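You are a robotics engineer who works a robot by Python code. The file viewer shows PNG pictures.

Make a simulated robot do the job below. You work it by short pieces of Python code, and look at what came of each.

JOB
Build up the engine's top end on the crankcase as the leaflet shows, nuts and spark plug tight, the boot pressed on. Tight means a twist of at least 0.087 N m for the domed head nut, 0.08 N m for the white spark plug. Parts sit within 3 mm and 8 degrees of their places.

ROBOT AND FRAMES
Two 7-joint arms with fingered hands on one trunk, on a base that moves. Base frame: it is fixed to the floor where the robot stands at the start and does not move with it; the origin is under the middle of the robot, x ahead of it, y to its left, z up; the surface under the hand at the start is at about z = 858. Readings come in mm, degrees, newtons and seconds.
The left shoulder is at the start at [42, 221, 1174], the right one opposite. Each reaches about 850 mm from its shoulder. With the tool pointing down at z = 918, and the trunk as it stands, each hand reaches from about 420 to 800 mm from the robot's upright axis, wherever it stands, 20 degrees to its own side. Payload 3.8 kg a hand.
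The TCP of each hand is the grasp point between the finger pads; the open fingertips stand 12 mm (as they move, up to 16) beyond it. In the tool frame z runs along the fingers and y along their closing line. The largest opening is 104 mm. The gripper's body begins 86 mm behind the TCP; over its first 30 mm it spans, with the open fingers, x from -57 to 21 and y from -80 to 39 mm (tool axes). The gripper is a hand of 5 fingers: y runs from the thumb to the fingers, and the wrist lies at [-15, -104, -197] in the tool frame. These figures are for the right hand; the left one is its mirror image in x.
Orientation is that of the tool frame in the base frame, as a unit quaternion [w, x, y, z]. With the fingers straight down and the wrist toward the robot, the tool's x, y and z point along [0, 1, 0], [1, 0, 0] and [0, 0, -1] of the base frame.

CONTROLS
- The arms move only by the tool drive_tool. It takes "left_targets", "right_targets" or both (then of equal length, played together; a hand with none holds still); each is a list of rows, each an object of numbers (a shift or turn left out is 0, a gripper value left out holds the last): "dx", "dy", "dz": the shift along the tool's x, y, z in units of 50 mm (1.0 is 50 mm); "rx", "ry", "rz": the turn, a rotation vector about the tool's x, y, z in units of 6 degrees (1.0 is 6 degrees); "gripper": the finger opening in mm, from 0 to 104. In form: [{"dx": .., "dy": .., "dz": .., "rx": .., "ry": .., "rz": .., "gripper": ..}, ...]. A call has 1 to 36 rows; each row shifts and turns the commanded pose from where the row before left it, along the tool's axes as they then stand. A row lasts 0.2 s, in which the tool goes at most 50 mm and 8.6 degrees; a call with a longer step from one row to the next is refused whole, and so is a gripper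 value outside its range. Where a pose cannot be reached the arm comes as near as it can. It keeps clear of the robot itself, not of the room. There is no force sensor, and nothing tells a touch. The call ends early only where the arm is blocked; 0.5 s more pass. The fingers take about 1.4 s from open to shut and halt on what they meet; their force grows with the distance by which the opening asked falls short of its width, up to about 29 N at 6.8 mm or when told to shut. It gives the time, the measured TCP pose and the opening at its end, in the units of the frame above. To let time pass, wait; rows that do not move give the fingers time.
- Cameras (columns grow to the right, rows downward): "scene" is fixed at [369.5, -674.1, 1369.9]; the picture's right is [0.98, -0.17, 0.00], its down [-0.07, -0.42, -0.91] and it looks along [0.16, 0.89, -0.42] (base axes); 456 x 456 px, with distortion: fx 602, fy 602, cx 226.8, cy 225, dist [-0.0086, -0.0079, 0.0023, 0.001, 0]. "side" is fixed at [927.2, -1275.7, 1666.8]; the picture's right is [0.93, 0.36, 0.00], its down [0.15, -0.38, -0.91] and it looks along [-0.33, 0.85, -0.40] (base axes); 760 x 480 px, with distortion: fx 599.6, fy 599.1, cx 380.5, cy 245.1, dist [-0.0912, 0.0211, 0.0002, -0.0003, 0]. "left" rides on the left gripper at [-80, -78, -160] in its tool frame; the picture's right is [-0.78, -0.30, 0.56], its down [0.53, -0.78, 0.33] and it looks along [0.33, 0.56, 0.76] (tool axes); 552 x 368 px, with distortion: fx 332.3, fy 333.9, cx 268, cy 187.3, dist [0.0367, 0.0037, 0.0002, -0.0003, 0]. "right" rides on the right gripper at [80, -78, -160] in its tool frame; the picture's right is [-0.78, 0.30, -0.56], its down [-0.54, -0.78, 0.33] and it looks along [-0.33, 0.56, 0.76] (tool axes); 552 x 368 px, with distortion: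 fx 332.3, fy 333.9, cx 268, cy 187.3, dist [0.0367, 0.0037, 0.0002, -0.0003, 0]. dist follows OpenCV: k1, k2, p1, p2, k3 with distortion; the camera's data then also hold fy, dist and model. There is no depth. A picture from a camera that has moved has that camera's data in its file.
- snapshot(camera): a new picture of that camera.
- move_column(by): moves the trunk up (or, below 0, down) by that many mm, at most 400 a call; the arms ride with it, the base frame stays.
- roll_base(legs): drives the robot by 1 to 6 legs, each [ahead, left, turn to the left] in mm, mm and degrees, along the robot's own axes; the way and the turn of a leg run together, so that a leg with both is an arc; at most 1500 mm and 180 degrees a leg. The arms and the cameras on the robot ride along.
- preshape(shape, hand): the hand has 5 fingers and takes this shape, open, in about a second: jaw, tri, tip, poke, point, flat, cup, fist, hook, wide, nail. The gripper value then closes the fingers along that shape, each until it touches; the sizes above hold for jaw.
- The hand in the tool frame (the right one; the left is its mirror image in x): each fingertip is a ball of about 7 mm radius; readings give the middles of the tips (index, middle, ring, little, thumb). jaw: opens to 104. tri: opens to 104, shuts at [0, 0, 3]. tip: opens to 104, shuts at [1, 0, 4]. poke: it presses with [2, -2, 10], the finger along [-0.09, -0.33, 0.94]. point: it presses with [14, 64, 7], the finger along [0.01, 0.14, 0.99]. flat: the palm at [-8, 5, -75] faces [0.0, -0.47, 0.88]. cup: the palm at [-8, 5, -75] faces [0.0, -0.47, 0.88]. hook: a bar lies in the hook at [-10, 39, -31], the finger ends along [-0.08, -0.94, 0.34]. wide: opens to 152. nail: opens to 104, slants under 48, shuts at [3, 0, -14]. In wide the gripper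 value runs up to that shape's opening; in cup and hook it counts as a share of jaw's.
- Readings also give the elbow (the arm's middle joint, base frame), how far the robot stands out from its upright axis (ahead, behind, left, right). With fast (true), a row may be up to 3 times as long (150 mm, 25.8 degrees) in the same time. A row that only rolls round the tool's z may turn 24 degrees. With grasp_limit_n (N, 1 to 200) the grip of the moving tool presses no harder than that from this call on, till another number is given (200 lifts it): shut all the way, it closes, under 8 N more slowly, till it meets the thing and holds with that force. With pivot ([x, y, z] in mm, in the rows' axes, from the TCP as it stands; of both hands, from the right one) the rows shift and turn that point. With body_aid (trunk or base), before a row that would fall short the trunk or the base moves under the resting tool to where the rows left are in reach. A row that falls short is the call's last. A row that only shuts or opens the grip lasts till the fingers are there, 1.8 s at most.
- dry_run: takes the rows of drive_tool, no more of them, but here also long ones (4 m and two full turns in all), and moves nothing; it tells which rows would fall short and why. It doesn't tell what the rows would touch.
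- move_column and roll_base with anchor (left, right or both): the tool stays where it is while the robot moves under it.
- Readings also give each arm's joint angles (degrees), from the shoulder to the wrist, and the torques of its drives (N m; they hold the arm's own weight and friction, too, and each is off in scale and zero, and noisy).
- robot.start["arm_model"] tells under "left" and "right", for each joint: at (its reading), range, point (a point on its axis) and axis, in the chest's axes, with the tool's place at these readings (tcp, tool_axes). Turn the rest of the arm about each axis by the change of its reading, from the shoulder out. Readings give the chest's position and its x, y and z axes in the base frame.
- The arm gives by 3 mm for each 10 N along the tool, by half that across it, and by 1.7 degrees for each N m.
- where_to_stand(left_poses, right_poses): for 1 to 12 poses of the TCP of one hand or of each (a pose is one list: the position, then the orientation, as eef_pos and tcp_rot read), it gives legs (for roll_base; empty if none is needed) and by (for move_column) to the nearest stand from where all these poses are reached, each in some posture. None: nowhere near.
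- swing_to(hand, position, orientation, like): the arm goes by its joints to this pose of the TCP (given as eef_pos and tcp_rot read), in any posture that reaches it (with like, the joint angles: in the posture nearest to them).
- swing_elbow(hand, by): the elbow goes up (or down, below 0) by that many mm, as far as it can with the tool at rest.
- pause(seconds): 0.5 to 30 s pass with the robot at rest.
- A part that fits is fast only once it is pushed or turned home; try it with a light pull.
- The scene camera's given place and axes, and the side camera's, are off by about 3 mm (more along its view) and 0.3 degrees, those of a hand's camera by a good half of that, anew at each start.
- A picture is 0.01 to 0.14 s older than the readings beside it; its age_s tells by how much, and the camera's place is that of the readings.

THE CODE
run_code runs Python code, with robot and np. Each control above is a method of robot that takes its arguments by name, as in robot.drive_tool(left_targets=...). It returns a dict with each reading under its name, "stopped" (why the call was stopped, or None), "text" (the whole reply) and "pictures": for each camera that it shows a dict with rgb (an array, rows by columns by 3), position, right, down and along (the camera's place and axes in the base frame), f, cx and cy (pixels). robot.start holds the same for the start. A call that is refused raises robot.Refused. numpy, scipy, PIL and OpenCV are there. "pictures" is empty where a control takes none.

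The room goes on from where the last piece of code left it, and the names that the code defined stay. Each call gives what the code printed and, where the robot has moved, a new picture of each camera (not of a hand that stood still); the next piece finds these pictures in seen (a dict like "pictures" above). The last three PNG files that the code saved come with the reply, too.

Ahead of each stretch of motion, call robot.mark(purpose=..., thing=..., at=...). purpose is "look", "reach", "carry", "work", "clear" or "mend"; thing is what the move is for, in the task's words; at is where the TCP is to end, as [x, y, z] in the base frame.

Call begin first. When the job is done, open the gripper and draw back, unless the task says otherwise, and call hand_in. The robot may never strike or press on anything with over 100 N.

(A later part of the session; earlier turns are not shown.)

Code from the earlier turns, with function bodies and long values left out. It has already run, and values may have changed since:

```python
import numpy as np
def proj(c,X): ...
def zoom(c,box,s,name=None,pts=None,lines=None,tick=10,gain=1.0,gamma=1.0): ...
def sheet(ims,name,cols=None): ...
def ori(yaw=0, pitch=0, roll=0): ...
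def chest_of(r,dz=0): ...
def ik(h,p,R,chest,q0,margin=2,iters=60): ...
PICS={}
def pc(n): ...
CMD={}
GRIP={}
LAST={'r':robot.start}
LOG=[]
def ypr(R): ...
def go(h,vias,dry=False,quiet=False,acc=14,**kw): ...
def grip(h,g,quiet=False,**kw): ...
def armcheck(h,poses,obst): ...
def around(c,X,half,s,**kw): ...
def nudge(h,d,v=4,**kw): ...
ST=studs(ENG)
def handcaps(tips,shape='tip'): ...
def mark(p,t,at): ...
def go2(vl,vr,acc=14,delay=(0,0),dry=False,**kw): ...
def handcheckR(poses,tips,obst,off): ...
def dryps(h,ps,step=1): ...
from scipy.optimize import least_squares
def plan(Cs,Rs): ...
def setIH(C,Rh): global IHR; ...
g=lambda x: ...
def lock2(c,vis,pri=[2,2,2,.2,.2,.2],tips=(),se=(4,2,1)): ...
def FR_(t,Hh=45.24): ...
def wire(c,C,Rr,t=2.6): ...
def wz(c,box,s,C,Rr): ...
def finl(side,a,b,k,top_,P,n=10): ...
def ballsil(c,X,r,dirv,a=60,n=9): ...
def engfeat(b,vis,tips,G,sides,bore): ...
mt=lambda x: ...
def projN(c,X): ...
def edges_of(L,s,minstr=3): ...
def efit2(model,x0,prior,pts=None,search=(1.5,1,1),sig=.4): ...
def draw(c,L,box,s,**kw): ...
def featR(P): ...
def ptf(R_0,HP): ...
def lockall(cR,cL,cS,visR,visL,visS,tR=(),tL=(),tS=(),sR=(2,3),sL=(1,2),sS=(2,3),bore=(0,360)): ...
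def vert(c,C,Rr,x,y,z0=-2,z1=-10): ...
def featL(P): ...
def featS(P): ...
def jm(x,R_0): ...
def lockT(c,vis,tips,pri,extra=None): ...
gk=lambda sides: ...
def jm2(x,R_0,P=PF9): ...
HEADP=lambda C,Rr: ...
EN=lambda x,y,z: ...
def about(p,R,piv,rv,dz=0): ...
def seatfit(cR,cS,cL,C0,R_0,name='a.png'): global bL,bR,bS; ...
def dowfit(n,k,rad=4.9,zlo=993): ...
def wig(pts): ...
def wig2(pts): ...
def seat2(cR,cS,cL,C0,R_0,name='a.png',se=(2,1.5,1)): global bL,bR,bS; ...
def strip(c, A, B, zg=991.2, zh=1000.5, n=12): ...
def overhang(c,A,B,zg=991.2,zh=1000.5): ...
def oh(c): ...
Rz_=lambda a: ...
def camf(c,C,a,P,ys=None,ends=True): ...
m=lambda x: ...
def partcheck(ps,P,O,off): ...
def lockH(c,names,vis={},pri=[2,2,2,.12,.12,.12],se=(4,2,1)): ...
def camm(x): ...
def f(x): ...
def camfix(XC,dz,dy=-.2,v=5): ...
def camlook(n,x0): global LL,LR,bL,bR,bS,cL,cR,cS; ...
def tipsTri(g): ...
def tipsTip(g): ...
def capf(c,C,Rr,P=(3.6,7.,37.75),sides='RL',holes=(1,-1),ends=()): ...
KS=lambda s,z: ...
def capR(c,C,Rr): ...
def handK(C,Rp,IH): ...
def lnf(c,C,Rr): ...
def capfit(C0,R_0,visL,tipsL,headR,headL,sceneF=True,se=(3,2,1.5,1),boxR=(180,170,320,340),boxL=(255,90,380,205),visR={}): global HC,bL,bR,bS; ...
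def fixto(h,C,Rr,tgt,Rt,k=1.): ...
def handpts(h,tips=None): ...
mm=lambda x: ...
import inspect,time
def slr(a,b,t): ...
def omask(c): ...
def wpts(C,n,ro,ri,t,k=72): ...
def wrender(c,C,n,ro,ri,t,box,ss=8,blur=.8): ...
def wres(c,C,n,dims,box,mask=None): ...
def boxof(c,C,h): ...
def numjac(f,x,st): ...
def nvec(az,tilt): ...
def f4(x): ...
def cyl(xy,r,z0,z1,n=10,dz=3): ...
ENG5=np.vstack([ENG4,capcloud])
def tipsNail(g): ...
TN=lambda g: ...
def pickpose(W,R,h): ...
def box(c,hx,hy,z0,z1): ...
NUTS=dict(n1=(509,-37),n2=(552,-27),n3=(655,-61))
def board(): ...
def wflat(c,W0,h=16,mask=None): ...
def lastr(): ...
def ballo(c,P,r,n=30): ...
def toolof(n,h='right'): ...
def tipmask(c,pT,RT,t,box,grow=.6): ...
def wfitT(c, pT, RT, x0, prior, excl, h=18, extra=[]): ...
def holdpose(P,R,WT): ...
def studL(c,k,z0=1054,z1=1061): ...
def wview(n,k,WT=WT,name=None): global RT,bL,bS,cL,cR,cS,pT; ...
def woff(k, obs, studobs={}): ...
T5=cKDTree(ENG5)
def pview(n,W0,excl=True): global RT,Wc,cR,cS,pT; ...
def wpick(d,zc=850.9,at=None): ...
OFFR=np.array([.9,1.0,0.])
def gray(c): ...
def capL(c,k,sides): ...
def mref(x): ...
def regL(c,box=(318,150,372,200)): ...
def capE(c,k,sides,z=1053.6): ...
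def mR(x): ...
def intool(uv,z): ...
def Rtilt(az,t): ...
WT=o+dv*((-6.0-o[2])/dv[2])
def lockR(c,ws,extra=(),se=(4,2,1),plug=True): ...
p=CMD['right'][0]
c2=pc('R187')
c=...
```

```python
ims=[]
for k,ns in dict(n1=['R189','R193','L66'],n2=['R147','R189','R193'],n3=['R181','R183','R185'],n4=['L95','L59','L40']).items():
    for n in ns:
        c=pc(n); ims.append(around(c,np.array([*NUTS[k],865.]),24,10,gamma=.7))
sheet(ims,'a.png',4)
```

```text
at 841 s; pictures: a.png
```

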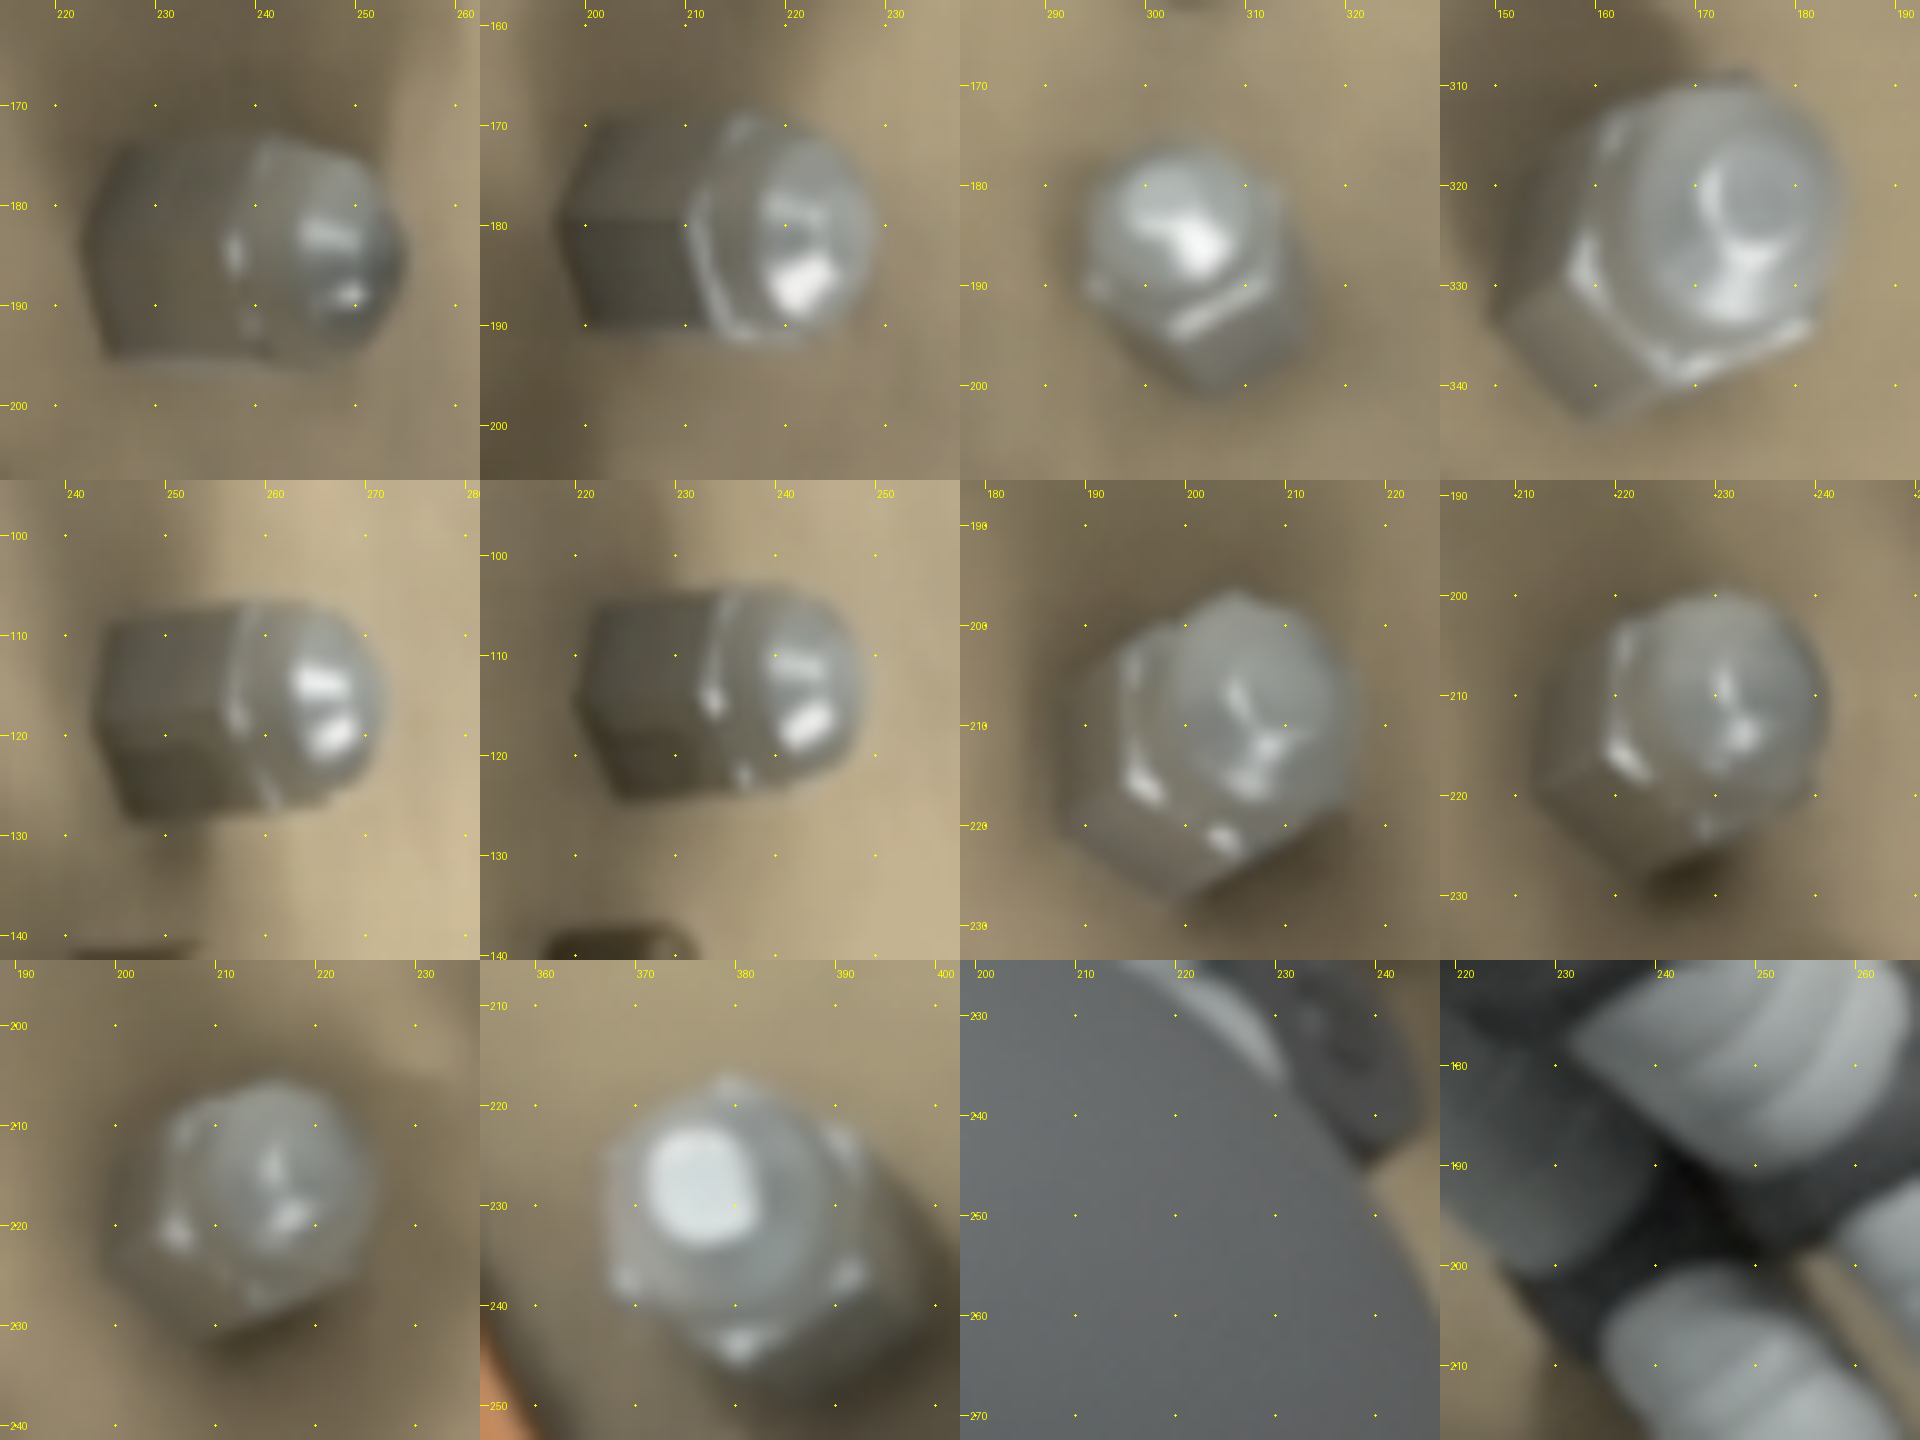

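```python
def hexfit(c,xy,topc,botc,tf=None,fix=None,z0=858):
    best=None
    for a0 in (0,20,40):
        def f(x):
            Rc,H=(x[3],x[4]) if fix is None else fix[:2]
            a=np.radians(x[2]+60*np.arange(6)); P=np.c_[x[0]+Rc*np.cos(a),x[1]+Rc*np.sin(a),np.zeros(6)]
            r=[]
            for pts,z in((topc,z0+H),(botc,z0)):
                U=projN(c,P+[0,0,z])
                for q in pts: d=U-q; r+=list(d[np.argmin(np.hypot(*d.T))])
            if tf is not None: r+=list(np.array(proj(c,np.array([x[0],x[1],z0+x[5]])))-tf)
            return np.r_[r,(x[3]-7)*.01,(x[4]-9)*.01,(x[5]-14)*.01]
        s=least_squares(f,[*xy,a0,7,9,14])
        if best is None or s.cost<best.cost: best=s
    x=best.x; x[2]%=60; print(x.round(2),'rms',np.sqrt(np.mean(best.fun**2)).round(2)); return x
hexfit(pc('R193'),NUTS['n1'],[(215.5,168.8),(210.8,179.6),(214,190.8)],[(202,169.5),(196.8,179.5),(200.3,190.3)],(226,180))
hexfit(pc('R189'),NUTS['n1'],[(241,173),(237.5,184.5),(240,195.5)],[(227,174),(222.5,184.5),(225.3,195)],(252.3,185))
hexfit(pc('R147'),NUTS['n2'],[(161.5,313),(158,328),(168,339),(182,334.5),(175,309)],[(149,333.5),(159,343.5)],(176,321.5))
hexfit(pc('R193'),NUTS['n2'],[(235.5,103.3),(233.3,114.6),(237,123.3)],[(222,105),(219.7,115),(224.3,124.3)],(246.3,113))
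hexfit(pc('R181'),NUTS['n3'],[(194,203),(194,216),(205,222.5),(216,218),(205,197)],[(187,220.5),(198.5,227.5)],(209.5,206.5))
hexfit(pc('L95'),NUTS['n4'],[(379.5,217.5),(391,223),(392,237),(380.3,244.5),(368.5,238),(367.5,224.5)],[(399,243),(387.5,249.5)],(376.8,228))
```

```text
[510.26 -36.46   5.37   6.84   9.8   14.83] rms 0.2
[509.06 -37.35   5.37   6.77   9.54  14.72] rms 0.31
[552.17 -26.43  20.42   6.63  10.09  14.47] rms 0.22
[553.71 -25.64  20.91   6.64   9.84  14.74] rms 0.31
[655.32 -61.53  34.97   6.81   8.95  14.63] rms 0.3
[482.97 408.56  36.45   6.43  12.01  16.51] rms 0.24
at 841 s; pictures: none, as the robot has not moved
```

```python
print(robot.start['arm_model']['left']['range'])
import re
def strokeTest(h,P,y0,y1,step=20,via=None):
    p0,R0=CMD[h]; ya=ypr(R0)[0]; ps=[]
    n=max(3,int(abs(y0-ya)/30)+1)
    for i in range(1,n+1):
        t=i/n; ps.append((p0+(np.array(P)-p0)*t,ori(ya+(y0-ya)*t,0),GRIP[h]))
    ys=np.arange(y0-step,y1-1,-step) if y1<y0 else np.arange(y0+step,y1+1,step)
    ps+=[(np.array(P,float),ori(y,0),GRIP[h]) for y in ys]
    tx=dryps(h,ps).split('\n')[0]; m=re.search(r'row ([\d, ]+)',tx)
    bad=[int(a) for a in m.group(1).replace(' ','').split(',') if a] if m and 'short' in tx else []
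    return [('pre%d'%b if b<n else y0 if b==n else int(ys[b-n-1])) for b in bad],tx[tx.find('('):][:110]
for dz in (0,100,200):
    for k in ('FR','NL'):
        P=np.array([*ST[k],1068-dz])
        print(dz,k,'R up',strokeTest('right',P,0,200)); print(dz,k,'R dn',strokeTest('right',P,0,-320))
        print(dz,k,'L up',strokeTest('left',P,-40,260)); print(dz,k,'L dn',strokeTest('left',P,-40,-260))
```

```text
[[-66.0, 170.0], [-23.0, 147.0], [-147.0, 147.0], [2.0, 144.0], [-164.0, 164.0], [-115.0, 115.0], [-172.0, 172.0]]
0 FR R up ([80, 100, 120, 140, 160, 180, 200], '(row 7: joint 7 at its end (1 is at the shoulder); short by 1.0 mm and 20.0 degrees; no clear posture reaches ')
0 FR R dn ([-120, -140, -160, -180, -200, -220, -240, -260, -280, -300], '(row 9: joint 2, 6 at its end (1 is at the shoulder); short by 2.0 mm and 21.0 degrees; another posture of the')
0 FR L up ([20, 40, 60, 80, 100, 120, 140, 160, 180, 200], '(row 6: the arm would meet the other arm; short by 0.0 mm and 12.0 degrees; another posture of the arm reaches')
0 FR L dn ([-180, -200, -220, -240, -260], '(row 10: joint 5, 6 at its end (1 is at the shoulder); short by 2.0 mm and 3.0 degrees; another posture of the')
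0 NL R up ([80, 100, 120, 140, 160, 180, 200], '(row 7: joint 7 at its end (1 is at the shoulder); short by 0.0 mm and 10.0 degrees; no clear posture reaches ')
0 NL R dn ([-100, -120, -140, -160, -180, -200], '(row 8: joint 2, 6 at its end (1 is at the shoulder); short by 3.0 mm and 3.0 degrees; another posture of the ')
0 NL L up ([20, 40, 60, 80, 100, 120, 140, 160, 180, 200], '(row 6: the arm would meet the other arm; short by 0.0 mm and 3.0 degrees; another posture of the arm reaches ')
0 NL L dn ([-240, -260], '(row 13: joint 6, 7 at its end (1 is at the shoulder); short by 1.0 mm and 10.0 degrees; another posture of th')
100 FR R up ([80, 100, 120, 140, 160, 180, 200], '(row 7: joint 7 at its end (1 is at the shoulder); short by 1.0 mm and 19.0 degrees; no clear posture reaches ')
100 FR R dn ([-80, -100, -120, -140, -160, -180, -200, -220, -240, -260, -280, -300], '(row 7: the arm would meet the other arm; short by 0.0 mm and 13.0 degrees; another posture of the arm reaches')
100 FR L up ([0, 20, 40, 60, 80, 100, 120, 140, 160], '(row 5: the arm would meet the other arm; short by 0.0 mm and 16.0 degrees; another posture of the arm reaches')
100 FR L dn ([-220, -240, -260], '(row 12: joint 6, 7 at its end (1 is at the shoulder); short by 1.0 mm and 3.0 degrees; another posture of the')
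100 NL R up ([80, 100, 120, 140, 160, 180, 200], '(row 7: joint 7 at its end (1 is at the shoulder); short by 1.0 mm and 8.0 degrees; the last pose is in reach ')
100 NL R dn ([-100, -120, -140, -160, -180, -200, -220, -240, -260, -280], '(row 8: the arm would meet the other arm; short by 0.0 mm and 10.0 degrees; another posture of the arm reaches')
100 NL L up ([40, 60, 80, 100, 120, 140, 160, 180, 200, 220], '(row 7: the arm would meet the other arm; short by 0.0 mm and 12.0 degrees; another posture of the arm reaches')
100 NL L dn ([-220, -240, -260], '(row 12: the arm would meet the other arm; short by 0.0 mm and 22.0 degrees; the last pose is in reach with th')
200 FR R up ([80, 100, 120, 140, 160, 180, 200], '(row 7: joint 7 at its end (1 is at the shoulder); short by 1.0 mm and 19.0 degrees; the last pose is in reach')
200 FR R dn ([-120, -140, -160, -180, -200, -220, -240], '(row 9: joint 2, 6 at its end (1 is at the shoulder); short by 2.0 mm and 14.0 degrees; another posture of the')
200 FR L up ([0, 20, 40, 60, 80, 100, 120, 140, 160], '(row 5: the arm would meet the other arm; short by 1.0 mm and 15.0 degrees; another posture of the arm reaches')
200 FR L dn ([-220, -240, -260], '(row 12: the arm would meet the other arm; short by 0.0 mm and 12.0 degrees; the last pose is in reach with th')
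200 NL R up ([120, 140, 160, 180, 200], '(row 9: joint 3, 5 at its end (1 is at the shoulder); short by 2.0 mm and 7.0 degrees; the last pose is in rea')
200 NL R dn ([-120, -140, -160, -320], '(row 9: joint 2, 6 at its end (1 is at the shoulder); short by 2.0 mm and 10.0 degrees; another posture of the')
200 NL L up ([60, 80, 100, 120, 140, 160, 180, 200, 220], '(row 8: the arm would meet the other arm; short by 1.0 mm and 14.0 degrees; another posture of the arm reaches')
200 NL L dn ([-220, -240, -260], '(row 12: the arm would meet the other arm; short by 0.0 mm and 21.0 degrees; the last pose is in reach with th')
at 846 s; pictures: scene, side
```

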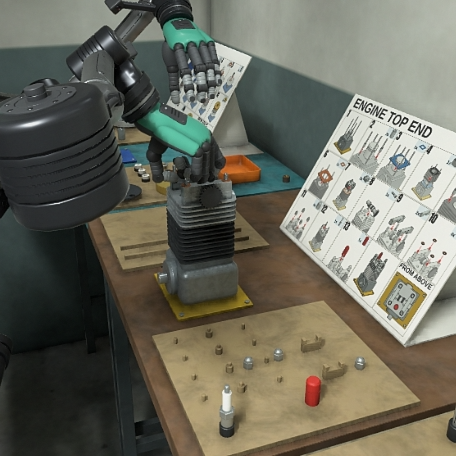

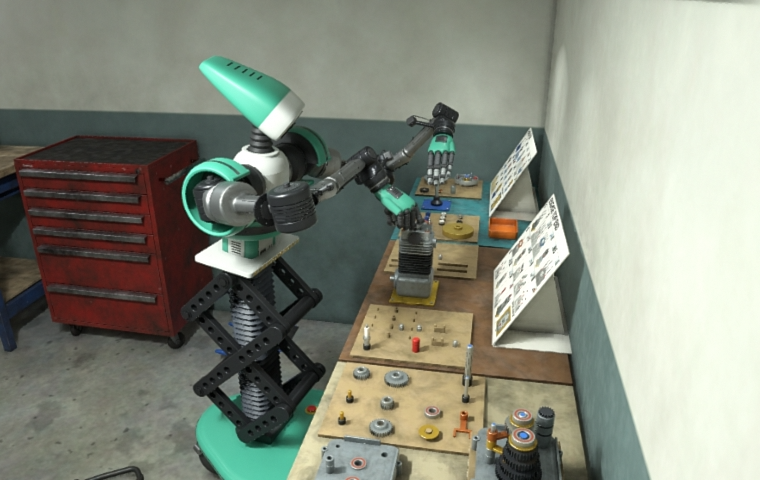

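```python
ch0=chest_of(LAST['r']); print(type(ch0),ch0)
def chs(dx,dy,dz): return (np.array(ch0[0])+[dx,dy,dz],)+tuple(ch0[1:])
def srange(h,P,ch,y0=None):
    q0=np.array(LAST['r'][h+'_joint angles']); ya=ypr(CMD[h][1])[0]
    q,e=ik(h,np.array(P),ori(ya,0),ch,q0,2,120); out=[]
    for sg in(1,-1):
        qq=q.copy(); y=ya
        while abs(y-ya)<400:
            q2,e=ik(h,np.array(P),ori(y+10*sg,0),ch,qq,2,40)
            if e>.5 or np.abs(q2-qq).max()>40: break
            qq=q2; y+=10*sg
        out.append((int(y),np.round(qq).astype(int).tolist()))
    return out
t0=time.time()
for dz in(0,100,200):
    for k in('FR','NL'):
        print('L',dz,k,srange('left',[*ST[k],1068],chs(0,0,dz)))
for dy in(0,150,280):
  for dz in(0,100,200):
    for k in('FR','NL'):
        print('R',dy,dz,k,srange('right',[*ST[k],1068],chs(0,dy,dz)))
print(time.time()-t0)
```

```text
<class 'tuple'> (array([   4.2,  106.5, 1174.9]), array([[ 0.99,  0.  ,  0.12],
       [-0.  ,  1.  , -0.  ],
       [-0.12, -0.  ,  0.99]]))
L 0 FR [(121, [130, -9, -137, 53, 137, -113, 160]), (-169, [120, 0, -131, 40, 161, -113, -135])]
L 0 NL [(121, [144, 4, -137, 86, 140, -103, 169]), (-219, [132, 13, -123, 79, 137, -113, -167])]
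L 100 FR [(131, [120, -11, -144, 51, 143, -105, 170]), (-209, [111, -5, -127, 43, 135, -113, -169])]
L 100 NL [(111, [134, 4, -136, 92, 128, -92, 170]), (-229, [111, 18, -110, 85, 115, -113, -165])]
L 200 FR [(61, [32, -18, -26, 88, -45, -113, 72]), (-209, [92, -4, -107, 36, 108, -113, -168])]
L 200 NL [(61, [15, -17, -26, 111, -54, -113, 62]), (-229, [92, 18, -101, 82, 97, -113, -164])]
R 0 0 FR [(49, [102, 27, -81, 96, -96, 66, -159]), (-90, [125, -20, -122, 45, -65, 113, -39])]
R 0 0 NL [(59, [102, 24, -80, 104, -96, 66, -157]), (-80, [128, -18, -110, 62, -68, 113, -31])]
R 0 100 FR [(49, [99, 29, -94, 99, -103, 53, -155]), (-100, [108, -20, -116, 40, -76, 113, -27])]
R 0 100 NL [(70, [99, 25, -94, 103, -94, 50, -170]), (-90, [110, -20, -109, 59, -77, 113, -18])]
R 0 200 FR [(59, [98, 25, -108, 92, -96, 35, -170]), (-100, [87, -21, -99, 33, -107, 113, -28])]
R 0 200 NL [(70, [103, 20, -114, 100, -97, 31, -165]), (-90, [91, -20, -103, 54, -98, 113, -17])]
R 150 0 FR [(39, [104, 52, -83, 109, -93, 66, -161]), (-130, [131, -2, -137, 58, -43, 113, -14])]
R 150 0 NL [(49, [103, 52, -80, 120, -92, 66, -159]), (-300, [160, 32, -145, 117, -31, 29, 157])]
R 150 100 FR [(39, [101, 54, -96, 111, -102, 52, -158]), (-300, [138, 36, -144, 104, -38, 26, 146])]
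R 150 100 NL [(49, [103, 53, -97, 123, -103, 52, -155]), (-290, [133, 42, -133, 116, -59, 29, 161])]
R 150 200 FR [(49, [114, 44, -130, 105, -90, 24, -170]), (-300, [94, 50, -104, 101, -86, 38, 166])]
R 150 200 NL [(59, [108, 47, -121, 116, -103, 30, -165]), (-290, [84, 51, -94, 113, -96, 44, 170])]
R 280 0 FR [(29, [105, 70, -84, 110, -90, 66, -168]), (-150, [133, 14, -144, 62, -42, 113, -7])]
R 280 0 NL [(39, [106, 74, -82, 125, -86, 66, -167]), (-300, [159, 62, -145, 118, -50, 48, 154])]
R 280 100 FR [(29, [100, 72, -95, 113, -98, 52, -166]), (-310, [137, 62, -140, 105, -59, 38, 154])]
R 280 100 NL [(39, [102, 76, -97, 128, -99, 52, -165]), (-300, [128, 71, -126, 120, -72, 45, 160])]
R 280 200 FR [(29, [97, 69, -109, 110, -108, 37, -161]), (-310, [87, 68, -96, 102, -83, 41, 158])]
R 280 200 NL [(39, [101, 72, -114, 124, -113, 37, -159]), (-300, [85, 72, -95, 117, -89, 42, 160])]
3.3469715118408203
at 846 s; pictures: none, as the robot has not moved
```

```python
for l in LOG:
    r_=[e for e in l if isinstance(e,dict)]
    if not r_: continue
    r_=r_[0]; h=l[0]
    s=r_.get(str(h)+'_shape')
    if s in('tri','jaw','tip') and r_[h+'_gripper_width']<45: print(h,s,l[2],r_[h+'_gripper_width'],r_[h+'_fingertips'],r_['time_s'])
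print(np.round(tipsTri(12),1)); print(np.round(tipsTri(30),1))
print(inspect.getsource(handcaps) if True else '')
```

```text
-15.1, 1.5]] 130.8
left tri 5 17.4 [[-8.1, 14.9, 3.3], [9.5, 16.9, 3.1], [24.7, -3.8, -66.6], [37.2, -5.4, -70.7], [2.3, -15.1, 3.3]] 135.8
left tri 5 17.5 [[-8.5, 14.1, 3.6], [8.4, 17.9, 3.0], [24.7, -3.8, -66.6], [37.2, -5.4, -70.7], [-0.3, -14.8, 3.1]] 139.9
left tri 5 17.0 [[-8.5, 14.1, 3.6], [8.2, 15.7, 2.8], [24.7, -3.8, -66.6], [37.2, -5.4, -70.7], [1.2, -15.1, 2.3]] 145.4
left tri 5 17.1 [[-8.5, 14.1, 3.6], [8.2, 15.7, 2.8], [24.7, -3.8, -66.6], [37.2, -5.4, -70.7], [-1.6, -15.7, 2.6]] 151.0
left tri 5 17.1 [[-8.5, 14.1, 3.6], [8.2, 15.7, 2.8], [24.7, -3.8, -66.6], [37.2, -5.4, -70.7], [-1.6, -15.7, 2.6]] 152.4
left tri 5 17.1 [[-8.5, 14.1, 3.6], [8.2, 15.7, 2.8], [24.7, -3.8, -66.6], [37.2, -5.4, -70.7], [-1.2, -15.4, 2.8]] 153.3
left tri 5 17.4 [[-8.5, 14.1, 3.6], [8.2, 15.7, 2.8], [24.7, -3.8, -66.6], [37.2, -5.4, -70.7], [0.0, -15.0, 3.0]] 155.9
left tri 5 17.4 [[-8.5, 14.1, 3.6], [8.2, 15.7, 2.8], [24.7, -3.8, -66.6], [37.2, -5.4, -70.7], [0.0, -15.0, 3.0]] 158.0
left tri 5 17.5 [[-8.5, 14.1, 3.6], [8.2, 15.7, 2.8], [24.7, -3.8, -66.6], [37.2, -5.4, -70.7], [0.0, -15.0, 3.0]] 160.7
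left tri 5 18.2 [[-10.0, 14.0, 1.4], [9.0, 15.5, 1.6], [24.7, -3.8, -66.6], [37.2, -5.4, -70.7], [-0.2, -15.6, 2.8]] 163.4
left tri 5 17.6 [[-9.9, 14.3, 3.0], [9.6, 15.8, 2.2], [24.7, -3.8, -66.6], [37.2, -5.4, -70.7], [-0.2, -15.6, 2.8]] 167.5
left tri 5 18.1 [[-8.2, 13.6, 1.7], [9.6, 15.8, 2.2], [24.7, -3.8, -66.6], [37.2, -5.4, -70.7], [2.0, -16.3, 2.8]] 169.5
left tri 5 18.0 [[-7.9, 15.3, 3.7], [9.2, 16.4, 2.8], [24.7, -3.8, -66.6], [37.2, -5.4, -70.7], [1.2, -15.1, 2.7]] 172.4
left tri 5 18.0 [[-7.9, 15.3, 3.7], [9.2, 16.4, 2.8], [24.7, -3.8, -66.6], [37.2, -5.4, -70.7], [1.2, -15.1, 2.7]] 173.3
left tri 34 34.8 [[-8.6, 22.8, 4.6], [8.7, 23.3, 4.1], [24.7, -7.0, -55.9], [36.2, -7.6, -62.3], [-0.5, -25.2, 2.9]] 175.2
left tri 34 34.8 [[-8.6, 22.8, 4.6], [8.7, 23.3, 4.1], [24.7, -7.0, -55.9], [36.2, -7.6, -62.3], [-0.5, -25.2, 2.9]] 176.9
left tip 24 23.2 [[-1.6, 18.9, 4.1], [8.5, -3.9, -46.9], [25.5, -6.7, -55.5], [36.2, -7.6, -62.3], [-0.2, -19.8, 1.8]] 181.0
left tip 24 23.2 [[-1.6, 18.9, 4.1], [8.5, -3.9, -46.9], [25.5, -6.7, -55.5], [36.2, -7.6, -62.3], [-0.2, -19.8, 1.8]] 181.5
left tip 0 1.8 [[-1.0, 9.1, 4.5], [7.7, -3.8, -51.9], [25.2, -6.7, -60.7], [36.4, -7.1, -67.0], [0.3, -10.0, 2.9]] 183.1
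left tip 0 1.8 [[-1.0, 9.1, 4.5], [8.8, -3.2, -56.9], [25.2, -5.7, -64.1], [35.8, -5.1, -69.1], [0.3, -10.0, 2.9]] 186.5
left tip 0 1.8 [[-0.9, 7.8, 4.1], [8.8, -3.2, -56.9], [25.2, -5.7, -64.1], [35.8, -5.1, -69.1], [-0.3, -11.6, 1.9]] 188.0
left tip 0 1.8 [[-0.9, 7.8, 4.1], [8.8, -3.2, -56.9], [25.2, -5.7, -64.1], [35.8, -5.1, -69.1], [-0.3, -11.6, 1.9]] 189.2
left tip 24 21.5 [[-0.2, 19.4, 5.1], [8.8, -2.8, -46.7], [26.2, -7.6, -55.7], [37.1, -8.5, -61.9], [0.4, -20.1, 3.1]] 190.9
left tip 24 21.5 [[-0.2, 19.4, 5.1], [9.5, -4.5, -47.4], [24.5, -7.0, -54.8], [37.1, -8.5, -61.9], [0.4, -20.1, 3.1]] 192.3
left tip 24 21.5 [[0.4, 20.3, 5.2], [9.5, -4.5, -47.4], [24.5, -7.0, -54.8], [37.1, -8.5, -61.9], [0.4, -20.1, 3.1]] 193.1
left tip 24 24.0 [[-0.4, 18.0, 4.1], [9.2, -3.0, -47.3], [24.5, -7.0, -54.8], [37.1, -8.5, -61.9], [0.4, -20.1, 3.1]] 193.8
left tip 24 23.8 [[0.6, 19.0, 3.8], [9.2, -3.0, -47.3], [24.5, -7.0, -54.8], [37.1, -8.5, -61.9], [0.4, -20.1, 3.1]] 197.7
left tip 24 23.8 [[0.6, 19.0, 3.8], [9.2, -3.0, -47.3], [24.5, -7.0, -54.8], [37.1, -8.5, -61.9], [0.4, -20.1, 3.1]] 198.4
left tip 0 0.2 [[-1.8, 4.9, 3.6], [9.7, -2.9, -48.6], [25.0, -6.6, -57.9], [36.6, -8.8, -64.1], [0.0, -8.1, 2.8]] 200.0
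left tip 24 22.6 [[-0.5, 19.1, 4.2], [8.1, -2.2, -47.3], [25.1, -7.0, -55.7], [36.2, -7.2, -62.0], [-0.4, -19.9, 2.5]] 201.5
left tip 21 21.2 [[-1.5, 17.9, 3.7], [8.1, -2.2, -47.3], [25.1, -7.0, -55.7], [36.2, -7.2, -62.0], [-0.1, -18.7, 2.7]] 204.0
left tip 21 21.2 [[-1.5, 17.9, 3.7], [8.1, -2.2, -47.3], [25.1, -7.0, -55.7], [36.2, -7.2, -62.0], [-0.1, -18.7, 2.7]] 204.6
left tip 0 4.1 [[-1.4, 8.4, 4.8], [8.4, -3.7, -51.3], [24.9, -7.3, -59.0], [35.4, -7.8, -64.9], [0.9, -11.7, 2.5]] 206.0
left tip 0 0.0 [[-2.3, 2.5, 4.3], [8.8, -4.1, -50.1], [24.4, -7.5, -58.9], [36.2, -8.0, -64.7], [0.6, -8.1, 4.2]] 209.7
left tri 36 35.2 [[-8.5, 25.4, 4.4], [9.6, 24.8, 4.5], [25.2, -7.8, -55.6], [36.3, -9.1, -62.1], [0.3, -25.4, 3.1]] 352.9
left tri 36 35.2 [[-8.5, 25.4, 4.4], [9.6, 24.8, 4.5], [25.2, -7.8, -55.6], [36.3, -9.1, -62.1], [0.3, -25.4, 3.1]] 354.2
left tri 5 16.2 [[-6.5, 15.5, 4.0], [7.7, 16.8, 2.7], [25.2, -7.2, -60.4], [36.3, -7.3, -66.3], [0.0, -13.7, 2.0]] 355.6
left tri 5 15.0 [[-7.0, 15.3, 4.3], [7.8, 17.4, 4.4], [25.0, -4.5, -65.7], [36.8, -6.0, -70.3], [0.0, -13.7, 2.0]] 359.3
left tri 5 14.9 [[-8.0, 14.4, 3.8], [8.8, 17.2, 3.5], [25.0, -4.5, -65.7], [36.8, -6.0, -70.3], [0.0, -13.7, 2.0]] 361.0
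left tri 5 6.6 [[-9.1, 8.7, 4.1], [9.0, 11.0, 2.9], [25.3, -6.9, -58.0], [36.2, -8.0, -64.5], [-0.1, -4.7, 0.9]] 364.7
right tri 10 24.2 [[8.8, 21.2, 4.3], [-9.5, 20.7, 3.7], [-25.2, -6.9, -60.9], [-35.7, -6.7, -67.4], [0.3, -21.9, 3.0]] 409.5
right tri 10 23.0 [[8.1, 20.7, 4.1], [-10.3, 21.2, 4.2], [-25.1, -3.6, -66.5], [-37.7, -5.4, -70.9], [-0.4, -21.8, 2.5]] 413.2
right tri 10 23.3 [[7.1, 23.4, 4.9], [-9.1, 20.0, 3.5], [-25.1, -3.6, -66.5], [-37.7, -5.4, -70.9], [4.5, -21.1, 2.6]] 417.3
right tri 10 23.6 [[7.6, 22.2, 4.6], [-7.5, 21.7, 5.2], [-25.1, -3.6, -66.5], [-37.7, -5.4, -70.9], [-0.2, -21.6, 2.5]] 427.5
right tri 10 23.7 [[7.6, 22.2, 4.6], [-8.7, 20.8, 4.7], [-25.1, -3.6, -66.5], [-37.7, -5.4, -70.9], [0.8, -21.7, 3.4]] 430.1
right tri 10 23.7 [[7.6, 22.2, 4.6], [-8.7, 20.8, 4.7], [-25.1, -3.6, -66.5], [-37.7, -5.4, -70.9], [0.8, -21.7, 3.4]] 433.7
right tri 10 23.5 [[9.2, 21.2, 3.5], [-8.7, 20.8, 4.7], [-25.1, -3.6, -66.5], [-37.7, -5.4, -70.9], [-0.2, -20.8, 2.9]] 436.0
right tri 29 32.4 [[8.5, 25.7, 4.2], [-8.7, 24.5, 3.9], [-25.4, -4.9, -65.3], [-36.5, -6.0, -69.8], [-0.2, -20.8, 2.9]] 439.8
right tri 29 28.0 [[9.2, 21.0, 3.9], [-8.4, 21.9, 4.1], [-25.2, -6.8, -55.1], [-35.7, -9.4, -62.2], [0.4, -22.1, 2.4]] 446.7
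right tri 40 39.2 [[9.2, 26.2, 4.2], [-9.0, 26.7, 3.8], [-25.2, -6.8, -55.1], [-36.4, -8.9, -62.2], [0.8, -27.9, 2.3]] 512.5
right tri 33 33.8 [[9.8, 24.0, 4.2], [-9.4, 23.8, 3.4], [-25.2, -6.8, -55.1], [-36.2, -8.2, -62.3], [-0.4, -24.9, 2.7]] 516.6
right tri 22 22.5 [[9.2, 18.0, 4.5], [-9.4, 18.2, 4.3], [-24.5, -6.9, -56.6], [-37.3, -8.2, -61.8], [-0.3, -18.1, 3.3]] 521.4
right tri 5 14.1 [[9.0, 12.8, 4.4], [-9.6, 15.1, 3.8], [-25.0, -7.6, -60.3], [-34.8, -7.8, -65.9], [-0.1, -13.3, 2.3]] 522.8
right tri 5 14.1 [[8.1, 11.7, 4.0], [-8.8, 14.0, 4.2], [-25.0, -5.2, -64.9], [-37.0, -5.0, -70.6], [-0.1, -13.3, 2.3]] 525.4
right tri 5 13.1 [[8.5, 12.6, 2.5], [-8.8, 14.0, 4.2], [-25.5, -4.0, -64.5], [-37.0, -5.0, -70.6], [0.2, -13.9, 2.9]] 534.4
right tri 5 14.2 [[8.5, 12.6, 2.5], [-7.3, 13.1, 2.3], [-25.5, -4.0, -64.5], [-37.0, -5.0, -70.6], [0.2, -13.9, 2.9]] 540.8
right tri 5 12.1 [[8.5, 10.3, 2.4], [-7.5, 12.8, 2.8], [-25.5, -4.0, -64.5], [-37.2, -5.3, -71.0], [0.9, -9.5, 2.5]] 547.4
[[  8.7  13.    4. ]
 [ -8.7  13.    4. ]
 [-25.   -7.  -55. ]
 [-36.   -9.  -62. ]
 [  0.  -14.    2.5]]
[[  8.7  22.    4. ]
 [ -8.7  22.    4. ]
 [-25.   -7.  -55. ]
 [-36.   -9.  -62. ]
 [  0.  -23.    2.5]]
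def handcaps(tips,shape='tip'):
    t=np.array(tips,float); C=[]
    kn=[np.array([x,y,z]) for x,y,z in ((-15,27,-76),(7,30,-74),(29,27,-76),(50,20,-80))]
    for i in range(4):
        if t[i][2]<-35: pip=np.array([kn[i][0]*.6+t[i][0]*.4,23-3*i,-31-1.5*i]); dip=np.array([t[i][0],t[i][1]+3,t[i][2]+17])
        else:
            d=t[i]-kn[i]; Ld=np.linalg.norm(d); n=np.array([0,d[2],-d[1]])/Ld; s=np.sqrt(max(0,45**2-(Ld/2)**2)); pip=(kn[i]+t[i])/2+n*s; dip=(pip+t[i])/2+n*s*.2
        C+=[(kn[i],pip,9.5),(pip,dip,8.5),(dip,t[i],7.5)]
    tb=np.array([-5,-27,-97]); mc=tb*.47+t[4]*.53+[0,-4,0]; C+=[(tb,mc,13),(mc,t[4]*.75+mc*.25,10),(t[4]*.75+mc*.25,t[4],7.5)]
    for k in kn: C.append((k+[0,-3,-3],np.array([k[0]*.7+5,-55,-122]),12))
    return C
at 846 s; pictures: none, as the robot has not moved
```

```python
from scipy.optimize import minimize
c0=pc('R196'); pT0,RT0=toolof('R196'); CAMT=dict(position=(c0['position']-pT0)@RT0,right=np.array(c0['right'])@RT0,down=np.array(c0['down'])@RT0,along=np.array(c0['along'])@RT0)
def camAt(p,R,base=c0,T=CAMT):
    c=dict(base); c['position']=p+R@T['position']
    for k in('right','down','along'): c[k]=R@T[k]
    return c
TG=np.array([[*ST[k],1062] for k in ST]+[EN(-27.9,0,1040),EN(-27.9,0,1085)])
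HP=np.array([[80,-78,-160],[-15,-104,-197],[0,20,-75],[20,0,-100],[0,0,0],[0,-50,-120.],[10,40,-30]]); HR=np.array([32,48,20,15,25,35,12])
def sweepclear(P):  # distance of points to the cone swept by the left hand on any stud
    d=np.min([np.hypot(P[:,0]-s[0],P[:,1]-s[1]) for s in ST.values()],0); rr=np.interp(P[:,2],[1000,1060,1100,1160,1220,1330],[30,45,70,110,155,155]); return d-rr
def cost(x,show=False):
    p=x[:3]; R=ori(x[3],x[4],x[5]); c=camAt(p,R); U=projN(c,TG); P=p+HP@R.T
    cl=sweepclear(P)-HR; ce=T5.query(P)[0]-HR
    J=(np.maximum(0,U[:,0]-235)**2).sum()+(np.maximum(0,35-U[:,0])**2).sum()+(np.maximum(0,U[:,1]-330)**2).sum()+(np.maximum(0,35-U[:,1])**2).sum()
    J+=(np.maximum(0,30-cl)**2).sum()*5+(np.maximum(0,30-ce)**2).sum()*5
    v=c['position']-TG[:4].mean(0); el=np.degrees(np.arctan2(v[2],np.hypot(v[0],v[1])))
    J+=np.linalg.norm(v)*1.0+.3*(el-22)**2+.02*((x[3]+10)**2+x[4]**2+(x[5]-9)**2)
    if show: print(x.round(1),'dist',np.linalg.norm(v).round(),'el',el.round(),'az',np.degrees(np.arctan2(v[1],v[0])).round(),U.round().tolist(),cl.round(),ce.round())
    return J
for x0 in ([450,20,1030,-10,0,30],[480,30,1060,20,0,40],[400,40,1040,0,-10,30]):
    s=minimize(cost,x0,method='Powell'); cost(s.x,True); print(s.fun)
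    q,e=ik('right',s.x[:3],ori(*s.x[3:]),ch0,np.array(LAST['r']['right_joint angles']),2,150); print(q.round(),e)
```

```text
[ 378.4   92.5 1006.4  -28.5   17.7   26. ] dist 229.0 el 24.0 az -173.0 [[35.0, 86.0], [36.0, 35.0], [169.0, 91.0], [148.0, 46.0], [110.0, 122.0], [104.0, 41.0]] [ 41. 118.  43.  40.  31.  76.  30.] [166. 218.  92. 111.  45. 139.  57.]
249.15412054303607
[ 100.   26.  -99.  142. -147.  113.  -38.] 8.594734819590562
[ 399.4   73.1 1007.9  -12.1   17.6   26.4] dist 236.0 el 23.0 az -158.0 [[35.0, 76.0], [70.0, 35.0], [164.0, 96.0], [171.0, 54.0], [108.0, 119.0], [101.0, 40.0]] [ 43. 115.  42.  38.  30.  74.  30.] [169. 216.  92. 109.  43. 137.  59.]
248.67154629562134
[ 115.   41. -110.  142. -145.   80.  -51.] 29.491378296163095
[ 410.3   66.  1010.    -5.6   18.6   25.3] dist 237.0 el 23.0 az -153.0 [[35.0, 70.0], [81.0, 35.0], [161.0, 99.0], [178.0, 59.0], [105.0, 118.0], [100.0, 39.0]] [ 42. 113.  41.  36.  30.  72.  30.] [168. 215.  92. 109.  44. 136.  60.]
249.86964884075286
[ 121.   48. -116.  142. -147.   66.  -58.] 26.50080489632767
at 846 s; pictures: none, as the robot has not moved
```

```python
qR0=np.array(LAST['r']['right_joint angles']); SHR=np.array([45,-114,1170.])
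def cost2(x,az0):
    p=x[:3]; R=ori(x[3],x[4],x[5]); w=p+R@[-15,-104,-197.]; v=p+R@CAMT['position']-TG[:4].mean(0)
    return cost(x)+5*max(0,300-np.linalg.norm(w-SHR))**2+.5*(np.degrees(np.arctan2(v[1],v[0]))-az0)**2
for az0,x0 in ((-140,[440,50,1010,5,18,25]),(-120,[480,40,1010,20,18,25]),(-100,[530,30,1010,40,18,25])):
    s=minimize(cost2,x0,args=(az0,),method='Powell'); cost(s.x,True); print(s.fun)
    q,e=ik('right',s.x[:3],ori(*s.x[3:]),ch0,qR0,2,150); print(q.round(),e, dryps('right',[(s.x[:3],ori(*s.x[3:]),24)]).split('\n')[0][:150])
```

```text
[ 471.    58.8 1012.5   19.8   25.2   21.4] dist 229.0 el 20.0 az -133.0 [[35.0, 55.0], [118.0, 47.0], [138.0, 107.0], [198.0, 86.0], [88.0, 117.0], [93.0, 34.0]] [ 42. 111.  36.  30.  30.  66.  34.] [151. 203.  83. 102.  45. 126.  53.]
286.81485772664485
[  93.   66.  -94.  133. -148.   34. -100.] 0.04588289012766035 every row is in reach
[479.1  64.4 999.8  24.5  16.9  30.2] dist 225.0 el 23.0 az -120.0 [[35.0, 63.0], [126.0, 43.0], [122.0, 105.0], [201.0, 74.0], [90.0, 119.0], [73.0, 35.0]] [ 30. 115.  53.  43.  30.  72.  33.] [149. 201.  81.  97.  42. 122.  51.]
264.3877026838059
[  93.   63.  -94.  122. -110.   24. -129.] 0.26825564187202827 every row is in reach
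[484.7  66.7 987.9  32.2   4.5  42.3] dist 227.0 el 24.0 az -101.0 [[35.0, 77.0], [125.0, 35.0], [93.0, 113.0], [187.0, 59.0], [88.0, 124.0], [41.0, 49.0]] [ 30. 132.  63.  68.  30.  91.  34.] [152. 203.  84. 100.  45. 126.  50.]
287.45376564718043
[  81.   56.  -80.  105.  -67.   39. -167.] 0.05101744960681886 every row is in reach
at 851 s; pictures: scene, side
```

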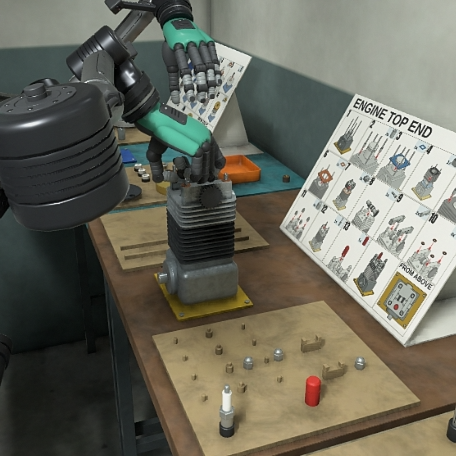

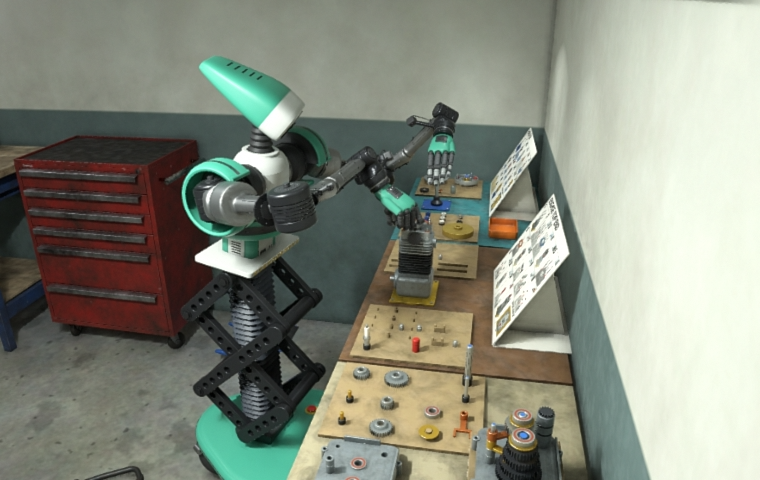

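```python
TG=np.array([[*ST['NL'],1055],[*ST['NL'],1085],[*(ST['NL']+np.array([-15,10])),1062],[*(ST['NL']+np.array([15,-10])),1062]])
def sweepclear(P,ks=('NL',)):
    d=np.min([np.hypot(P[:,0]-ST[k][0],P[:,1]-ST[k][1]) for k in ks],0); rr=np.interp(P[:,2],[1000,1060,1100,1160,1220,1330],[30,45,70,110,155,155]); return d-rr
SC=np.array([369.5,-674.1,1369.9]); SHR=np.array([45,-114,1270.]); ch1=chs(0,0,100)
def losd(P,T):
    u=(T-SC)/np.linalg.norm(T-SC); w=P-SC; return np.linalg.norm(w-np.outer(w@u,u),axis=1)
def cost3(x):
    p=x[:3]; R=ori(x[3],x[4],x[5]); w=p+R@[-15,-104,-197.]; P=p+HP@R.T
    return cost(x)+5*max(0,315-np.linalg.norm(w-SHR))**2+3*(np.maximum(0,HR+22-losd(P,TG[0]+[0,0,12]))**2).sum()
res=[]
for x0 in ([420,60,1000,0,10,20],[440,40,1020,-10,0,9],[400,80,990,-20,10,20]):
    s=minimize(cost3,x0,method='Powell'); cost(s.x,True); print(s.fun,(losd(s.x[:3]+HP@ori(*s.x[3:]).T,TG[0]+[0,0,12])-HR).round())
    q,e=ik('right',s.x[:3],ori(*s.x[3:]),ch1,qR0,2,150); print(q.round(),e); res.append(s.x)
```

```text
[416.1  78.7 991.5   7.6   4.3  40.2] dist 230.0 el 24.0 az -120.0 [[76.0, 87.0], [46.0, 35.0], [35.0, 86.0], [102.0, 67.0]] [ 68. 168. 110. 105.  73. 129.  86.] [158. 205.  77.  99.  30. 125.  44.]
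257.05421763356554 [64. 55. 53. 31. 89. 43. 76.]
[  77.   63.  -98.  130. -156.   30.  -77.] 0.211787063629585
[400.2  89.6 989.7   4.6  -7.   42.6] dist 219.0 el 28.0 az -118.0 [[77.0, 86.0], [35.0, 37.0], [36.0, 92.0], [99.0, 60.0]] [ 42. 147. 104.  99.  66. 117.  80.] [149. 197.  69.  90.  30. 118.  37.]
259.2141073404324 [55. 47. 57. 32. 90. 39. 80.]
[  77.   61.  -96.  130. -141.   35.  -79.] 0.052379161737414345
[ 384.3  120.9 1007.8  -35.7   24.9   16.4] dist 170.0 el 24.0 az 170.0 [[103.0, 101.0], [113.0, 35.0], [81.0, 99.0], [124.0, 77.0]] [30. 99. 43. 30. 43. 61. 47.] [135. 196.  70.  93.  30. 122.  37.]
198.30110974533753 [137. 186.  51.  74.  72. 110.  40.]
[ 107.   -2. -121.  123. -132.  113.  -15.] 0.003380157734750013
at 851 s; pictures: none, as the robot has not moved
```

```python
mark('clear','copper washer',CMD['right'][0]+[0,0,100])
r=robot.move_column(by=100,anchor='left'); LAST['r']=r
print(r['stopped'],r['text'][:1500])
```

```text
None time_s: 852.9
left_eef_pos: [471.1, 346.4, 1134.3]
left_tcp_rot: [0.121, 0.988, 0.095, 0.01]
left_gripper_width: 94.4
left_shape: jaw
left_fingertips: [[-5.5, 58.9, 2.9], [11.8, 59.0, 4.0], [27.8, 58.6, -0.3], [43.3, 57.1, -17.9], [0.6, -59.1, 1.3]]
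left_joint angles: [42.8, 48.3, -13.5, 93.6, 101.0, -93.4, -50.0]
left_joint torques: [12.83, 5.43, 4.96, 2.61, 0.81, 0.52, 0.0]
left_elbow: [176.2, 538.8, 1139.9]
right_eef_pos: [452.6, 144.7, 1151.1]
right_tcp_rot: [-0.052, 0.761, 0.643, 0.061]
right_gripper_width: 22.8
right_shape: nail
right_fingertips: [[3.9, 19.2, -13.0], [-9.4, -2.1, -47.5], [-24.9, -7.3, -54.7], [-37.0, -8.6, -61.3], [1.8, -19.8, -15.2]]
right_joint angles: [103.3, 24.2, -88.9, 110.5, -115.9, 87.8, -80.8]
right_joint torques: [12.45, -1.05, 5.98, -1.86, -0.72, -0.13, -0.06]
right_elbow: [292.6, -209.5, 1328.0]
trunk travel left (down, up): [-346.0, 111.0]
robot x, y, heading: [-0.6, 108.8, -0.3]
stands out: [532.0, 321.0, 508.0, 365.0]
chest position: [-19.3, 106.2, 1272.9]
chest axes: [[0.9994, -0.0036, -0.0352], [0.0036, 1.0, -0.0001], [0.0352, 0.0, 0.9994]]
at 853 s; pictures: scene, right, side
```

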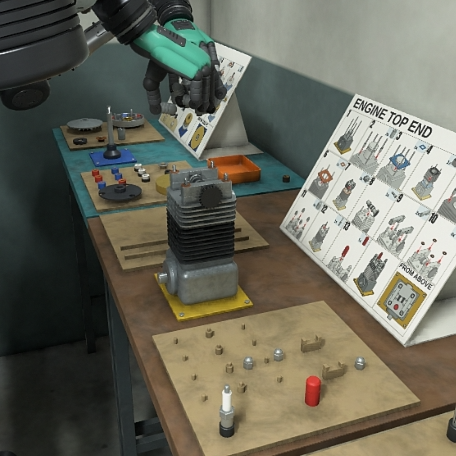

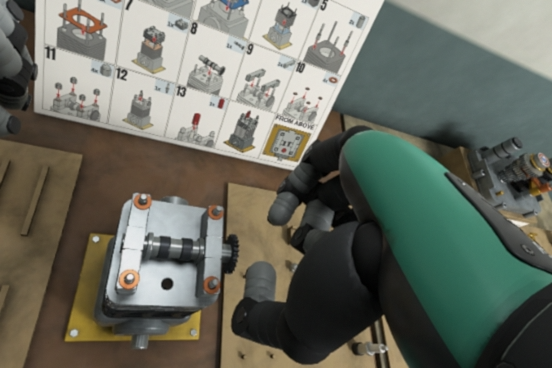

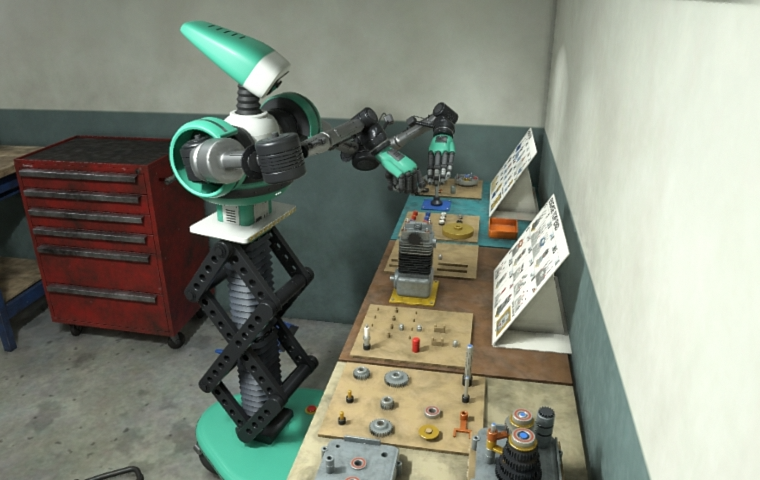

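```python
CMD['right']=(CMD['right'][0]+[0,0,100],CMD['right'][1])
ch0=chest_of(LAST['r'])
NUTS['n4']=(482.9,407.8); NT=np.array([0,.9,0]); OFFL=np.array([.3,1.5,.8])
Rn=ori(6.5,0); pn=np.array([*NUTS['n4'],870.3])-Rn@NT-OFFL; RL0=CMD['left'][1]
vl=[dict(p=np.array([478,395,1020.]),R=slr(RL0,Rn,.6),g=50,v=22,b=40),dict(p=pn+[0,0,45],R=Rn,g=24,v=20,b=10),dict(p=pn+[0,0,20],R=Rn,g=24,v=10)]
Ro=ori(4,3,37); po=np.array([412,76,998.]); RR0=CMD['right'][1]
print(projN(camAt(po,Ro),TG).round(), (losd(po+HP@Ro.T,TG[0]+[0,0,12])-HR).round(),(T5.query(po+HP@Ro.T)[0]-HR).round())
vr=[dict(p=np.array([420,70,1105.]),R=slr(RR0,Ro,.45),v=20,b=40),dict(p=po,R=Ro,v=16)]
P=go2(vl,vr,dry=True)
armcheck('left',P['left']+[(pn,Rn,24)],ENG5); armcheck('right',P['right'],ENG5); print(handcheckR(P['right'],TN(24),ENG5,OFFR))
print(srange('left',[*ST['NL'],1070],ch0))
```

```text
[[67. 90.]
 [36. 38.]
 [24. 90.]
 [94. 69.]] [73. 61. 44. 23. 84. 40. 70.] [160. 207.  81. 100.  34. 128.  47.]
16 every row is in reach
left fingertips at the last pose, as now bent (base frame): [[541.0, 407.0, 887.0], [540.0, 425.0, 886.0], [538.0, 441.0, 890.0], [535.0, 456.0, 909.0], [424.0, 400.0, 889.0]]
right fingertips at the last pose, as now bent (base frame): [[431.0, 74.0, 1010.0], [411.0, 42.0, 1029.0], [408.0, 25.0, 1025.0], [408.0, 12.0, 1024.0], [393.0, 69.0, 1009.0]]
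{'fore': 158, 'wrist': 154, 'cam': 73, 'upper': 368} q [  8.  46. -19. 107.  24. -63.  36.] e 0.0
{'fore': 210, 'wrist': 147, 'cam': 162, 'upper': 415} q [  75.   60.  -98.  129. -152.   37.  -77.] e 0.0
(np.float64(49.4), 15, 2, array([ 439.,  129., 1009.]))
[(121, [129, -1, -143, 82, 137, -93, 170]), (-229, [107, 15, -112, 78, 114, -113, -170])]
at 855 s; pictures: scene, side
```

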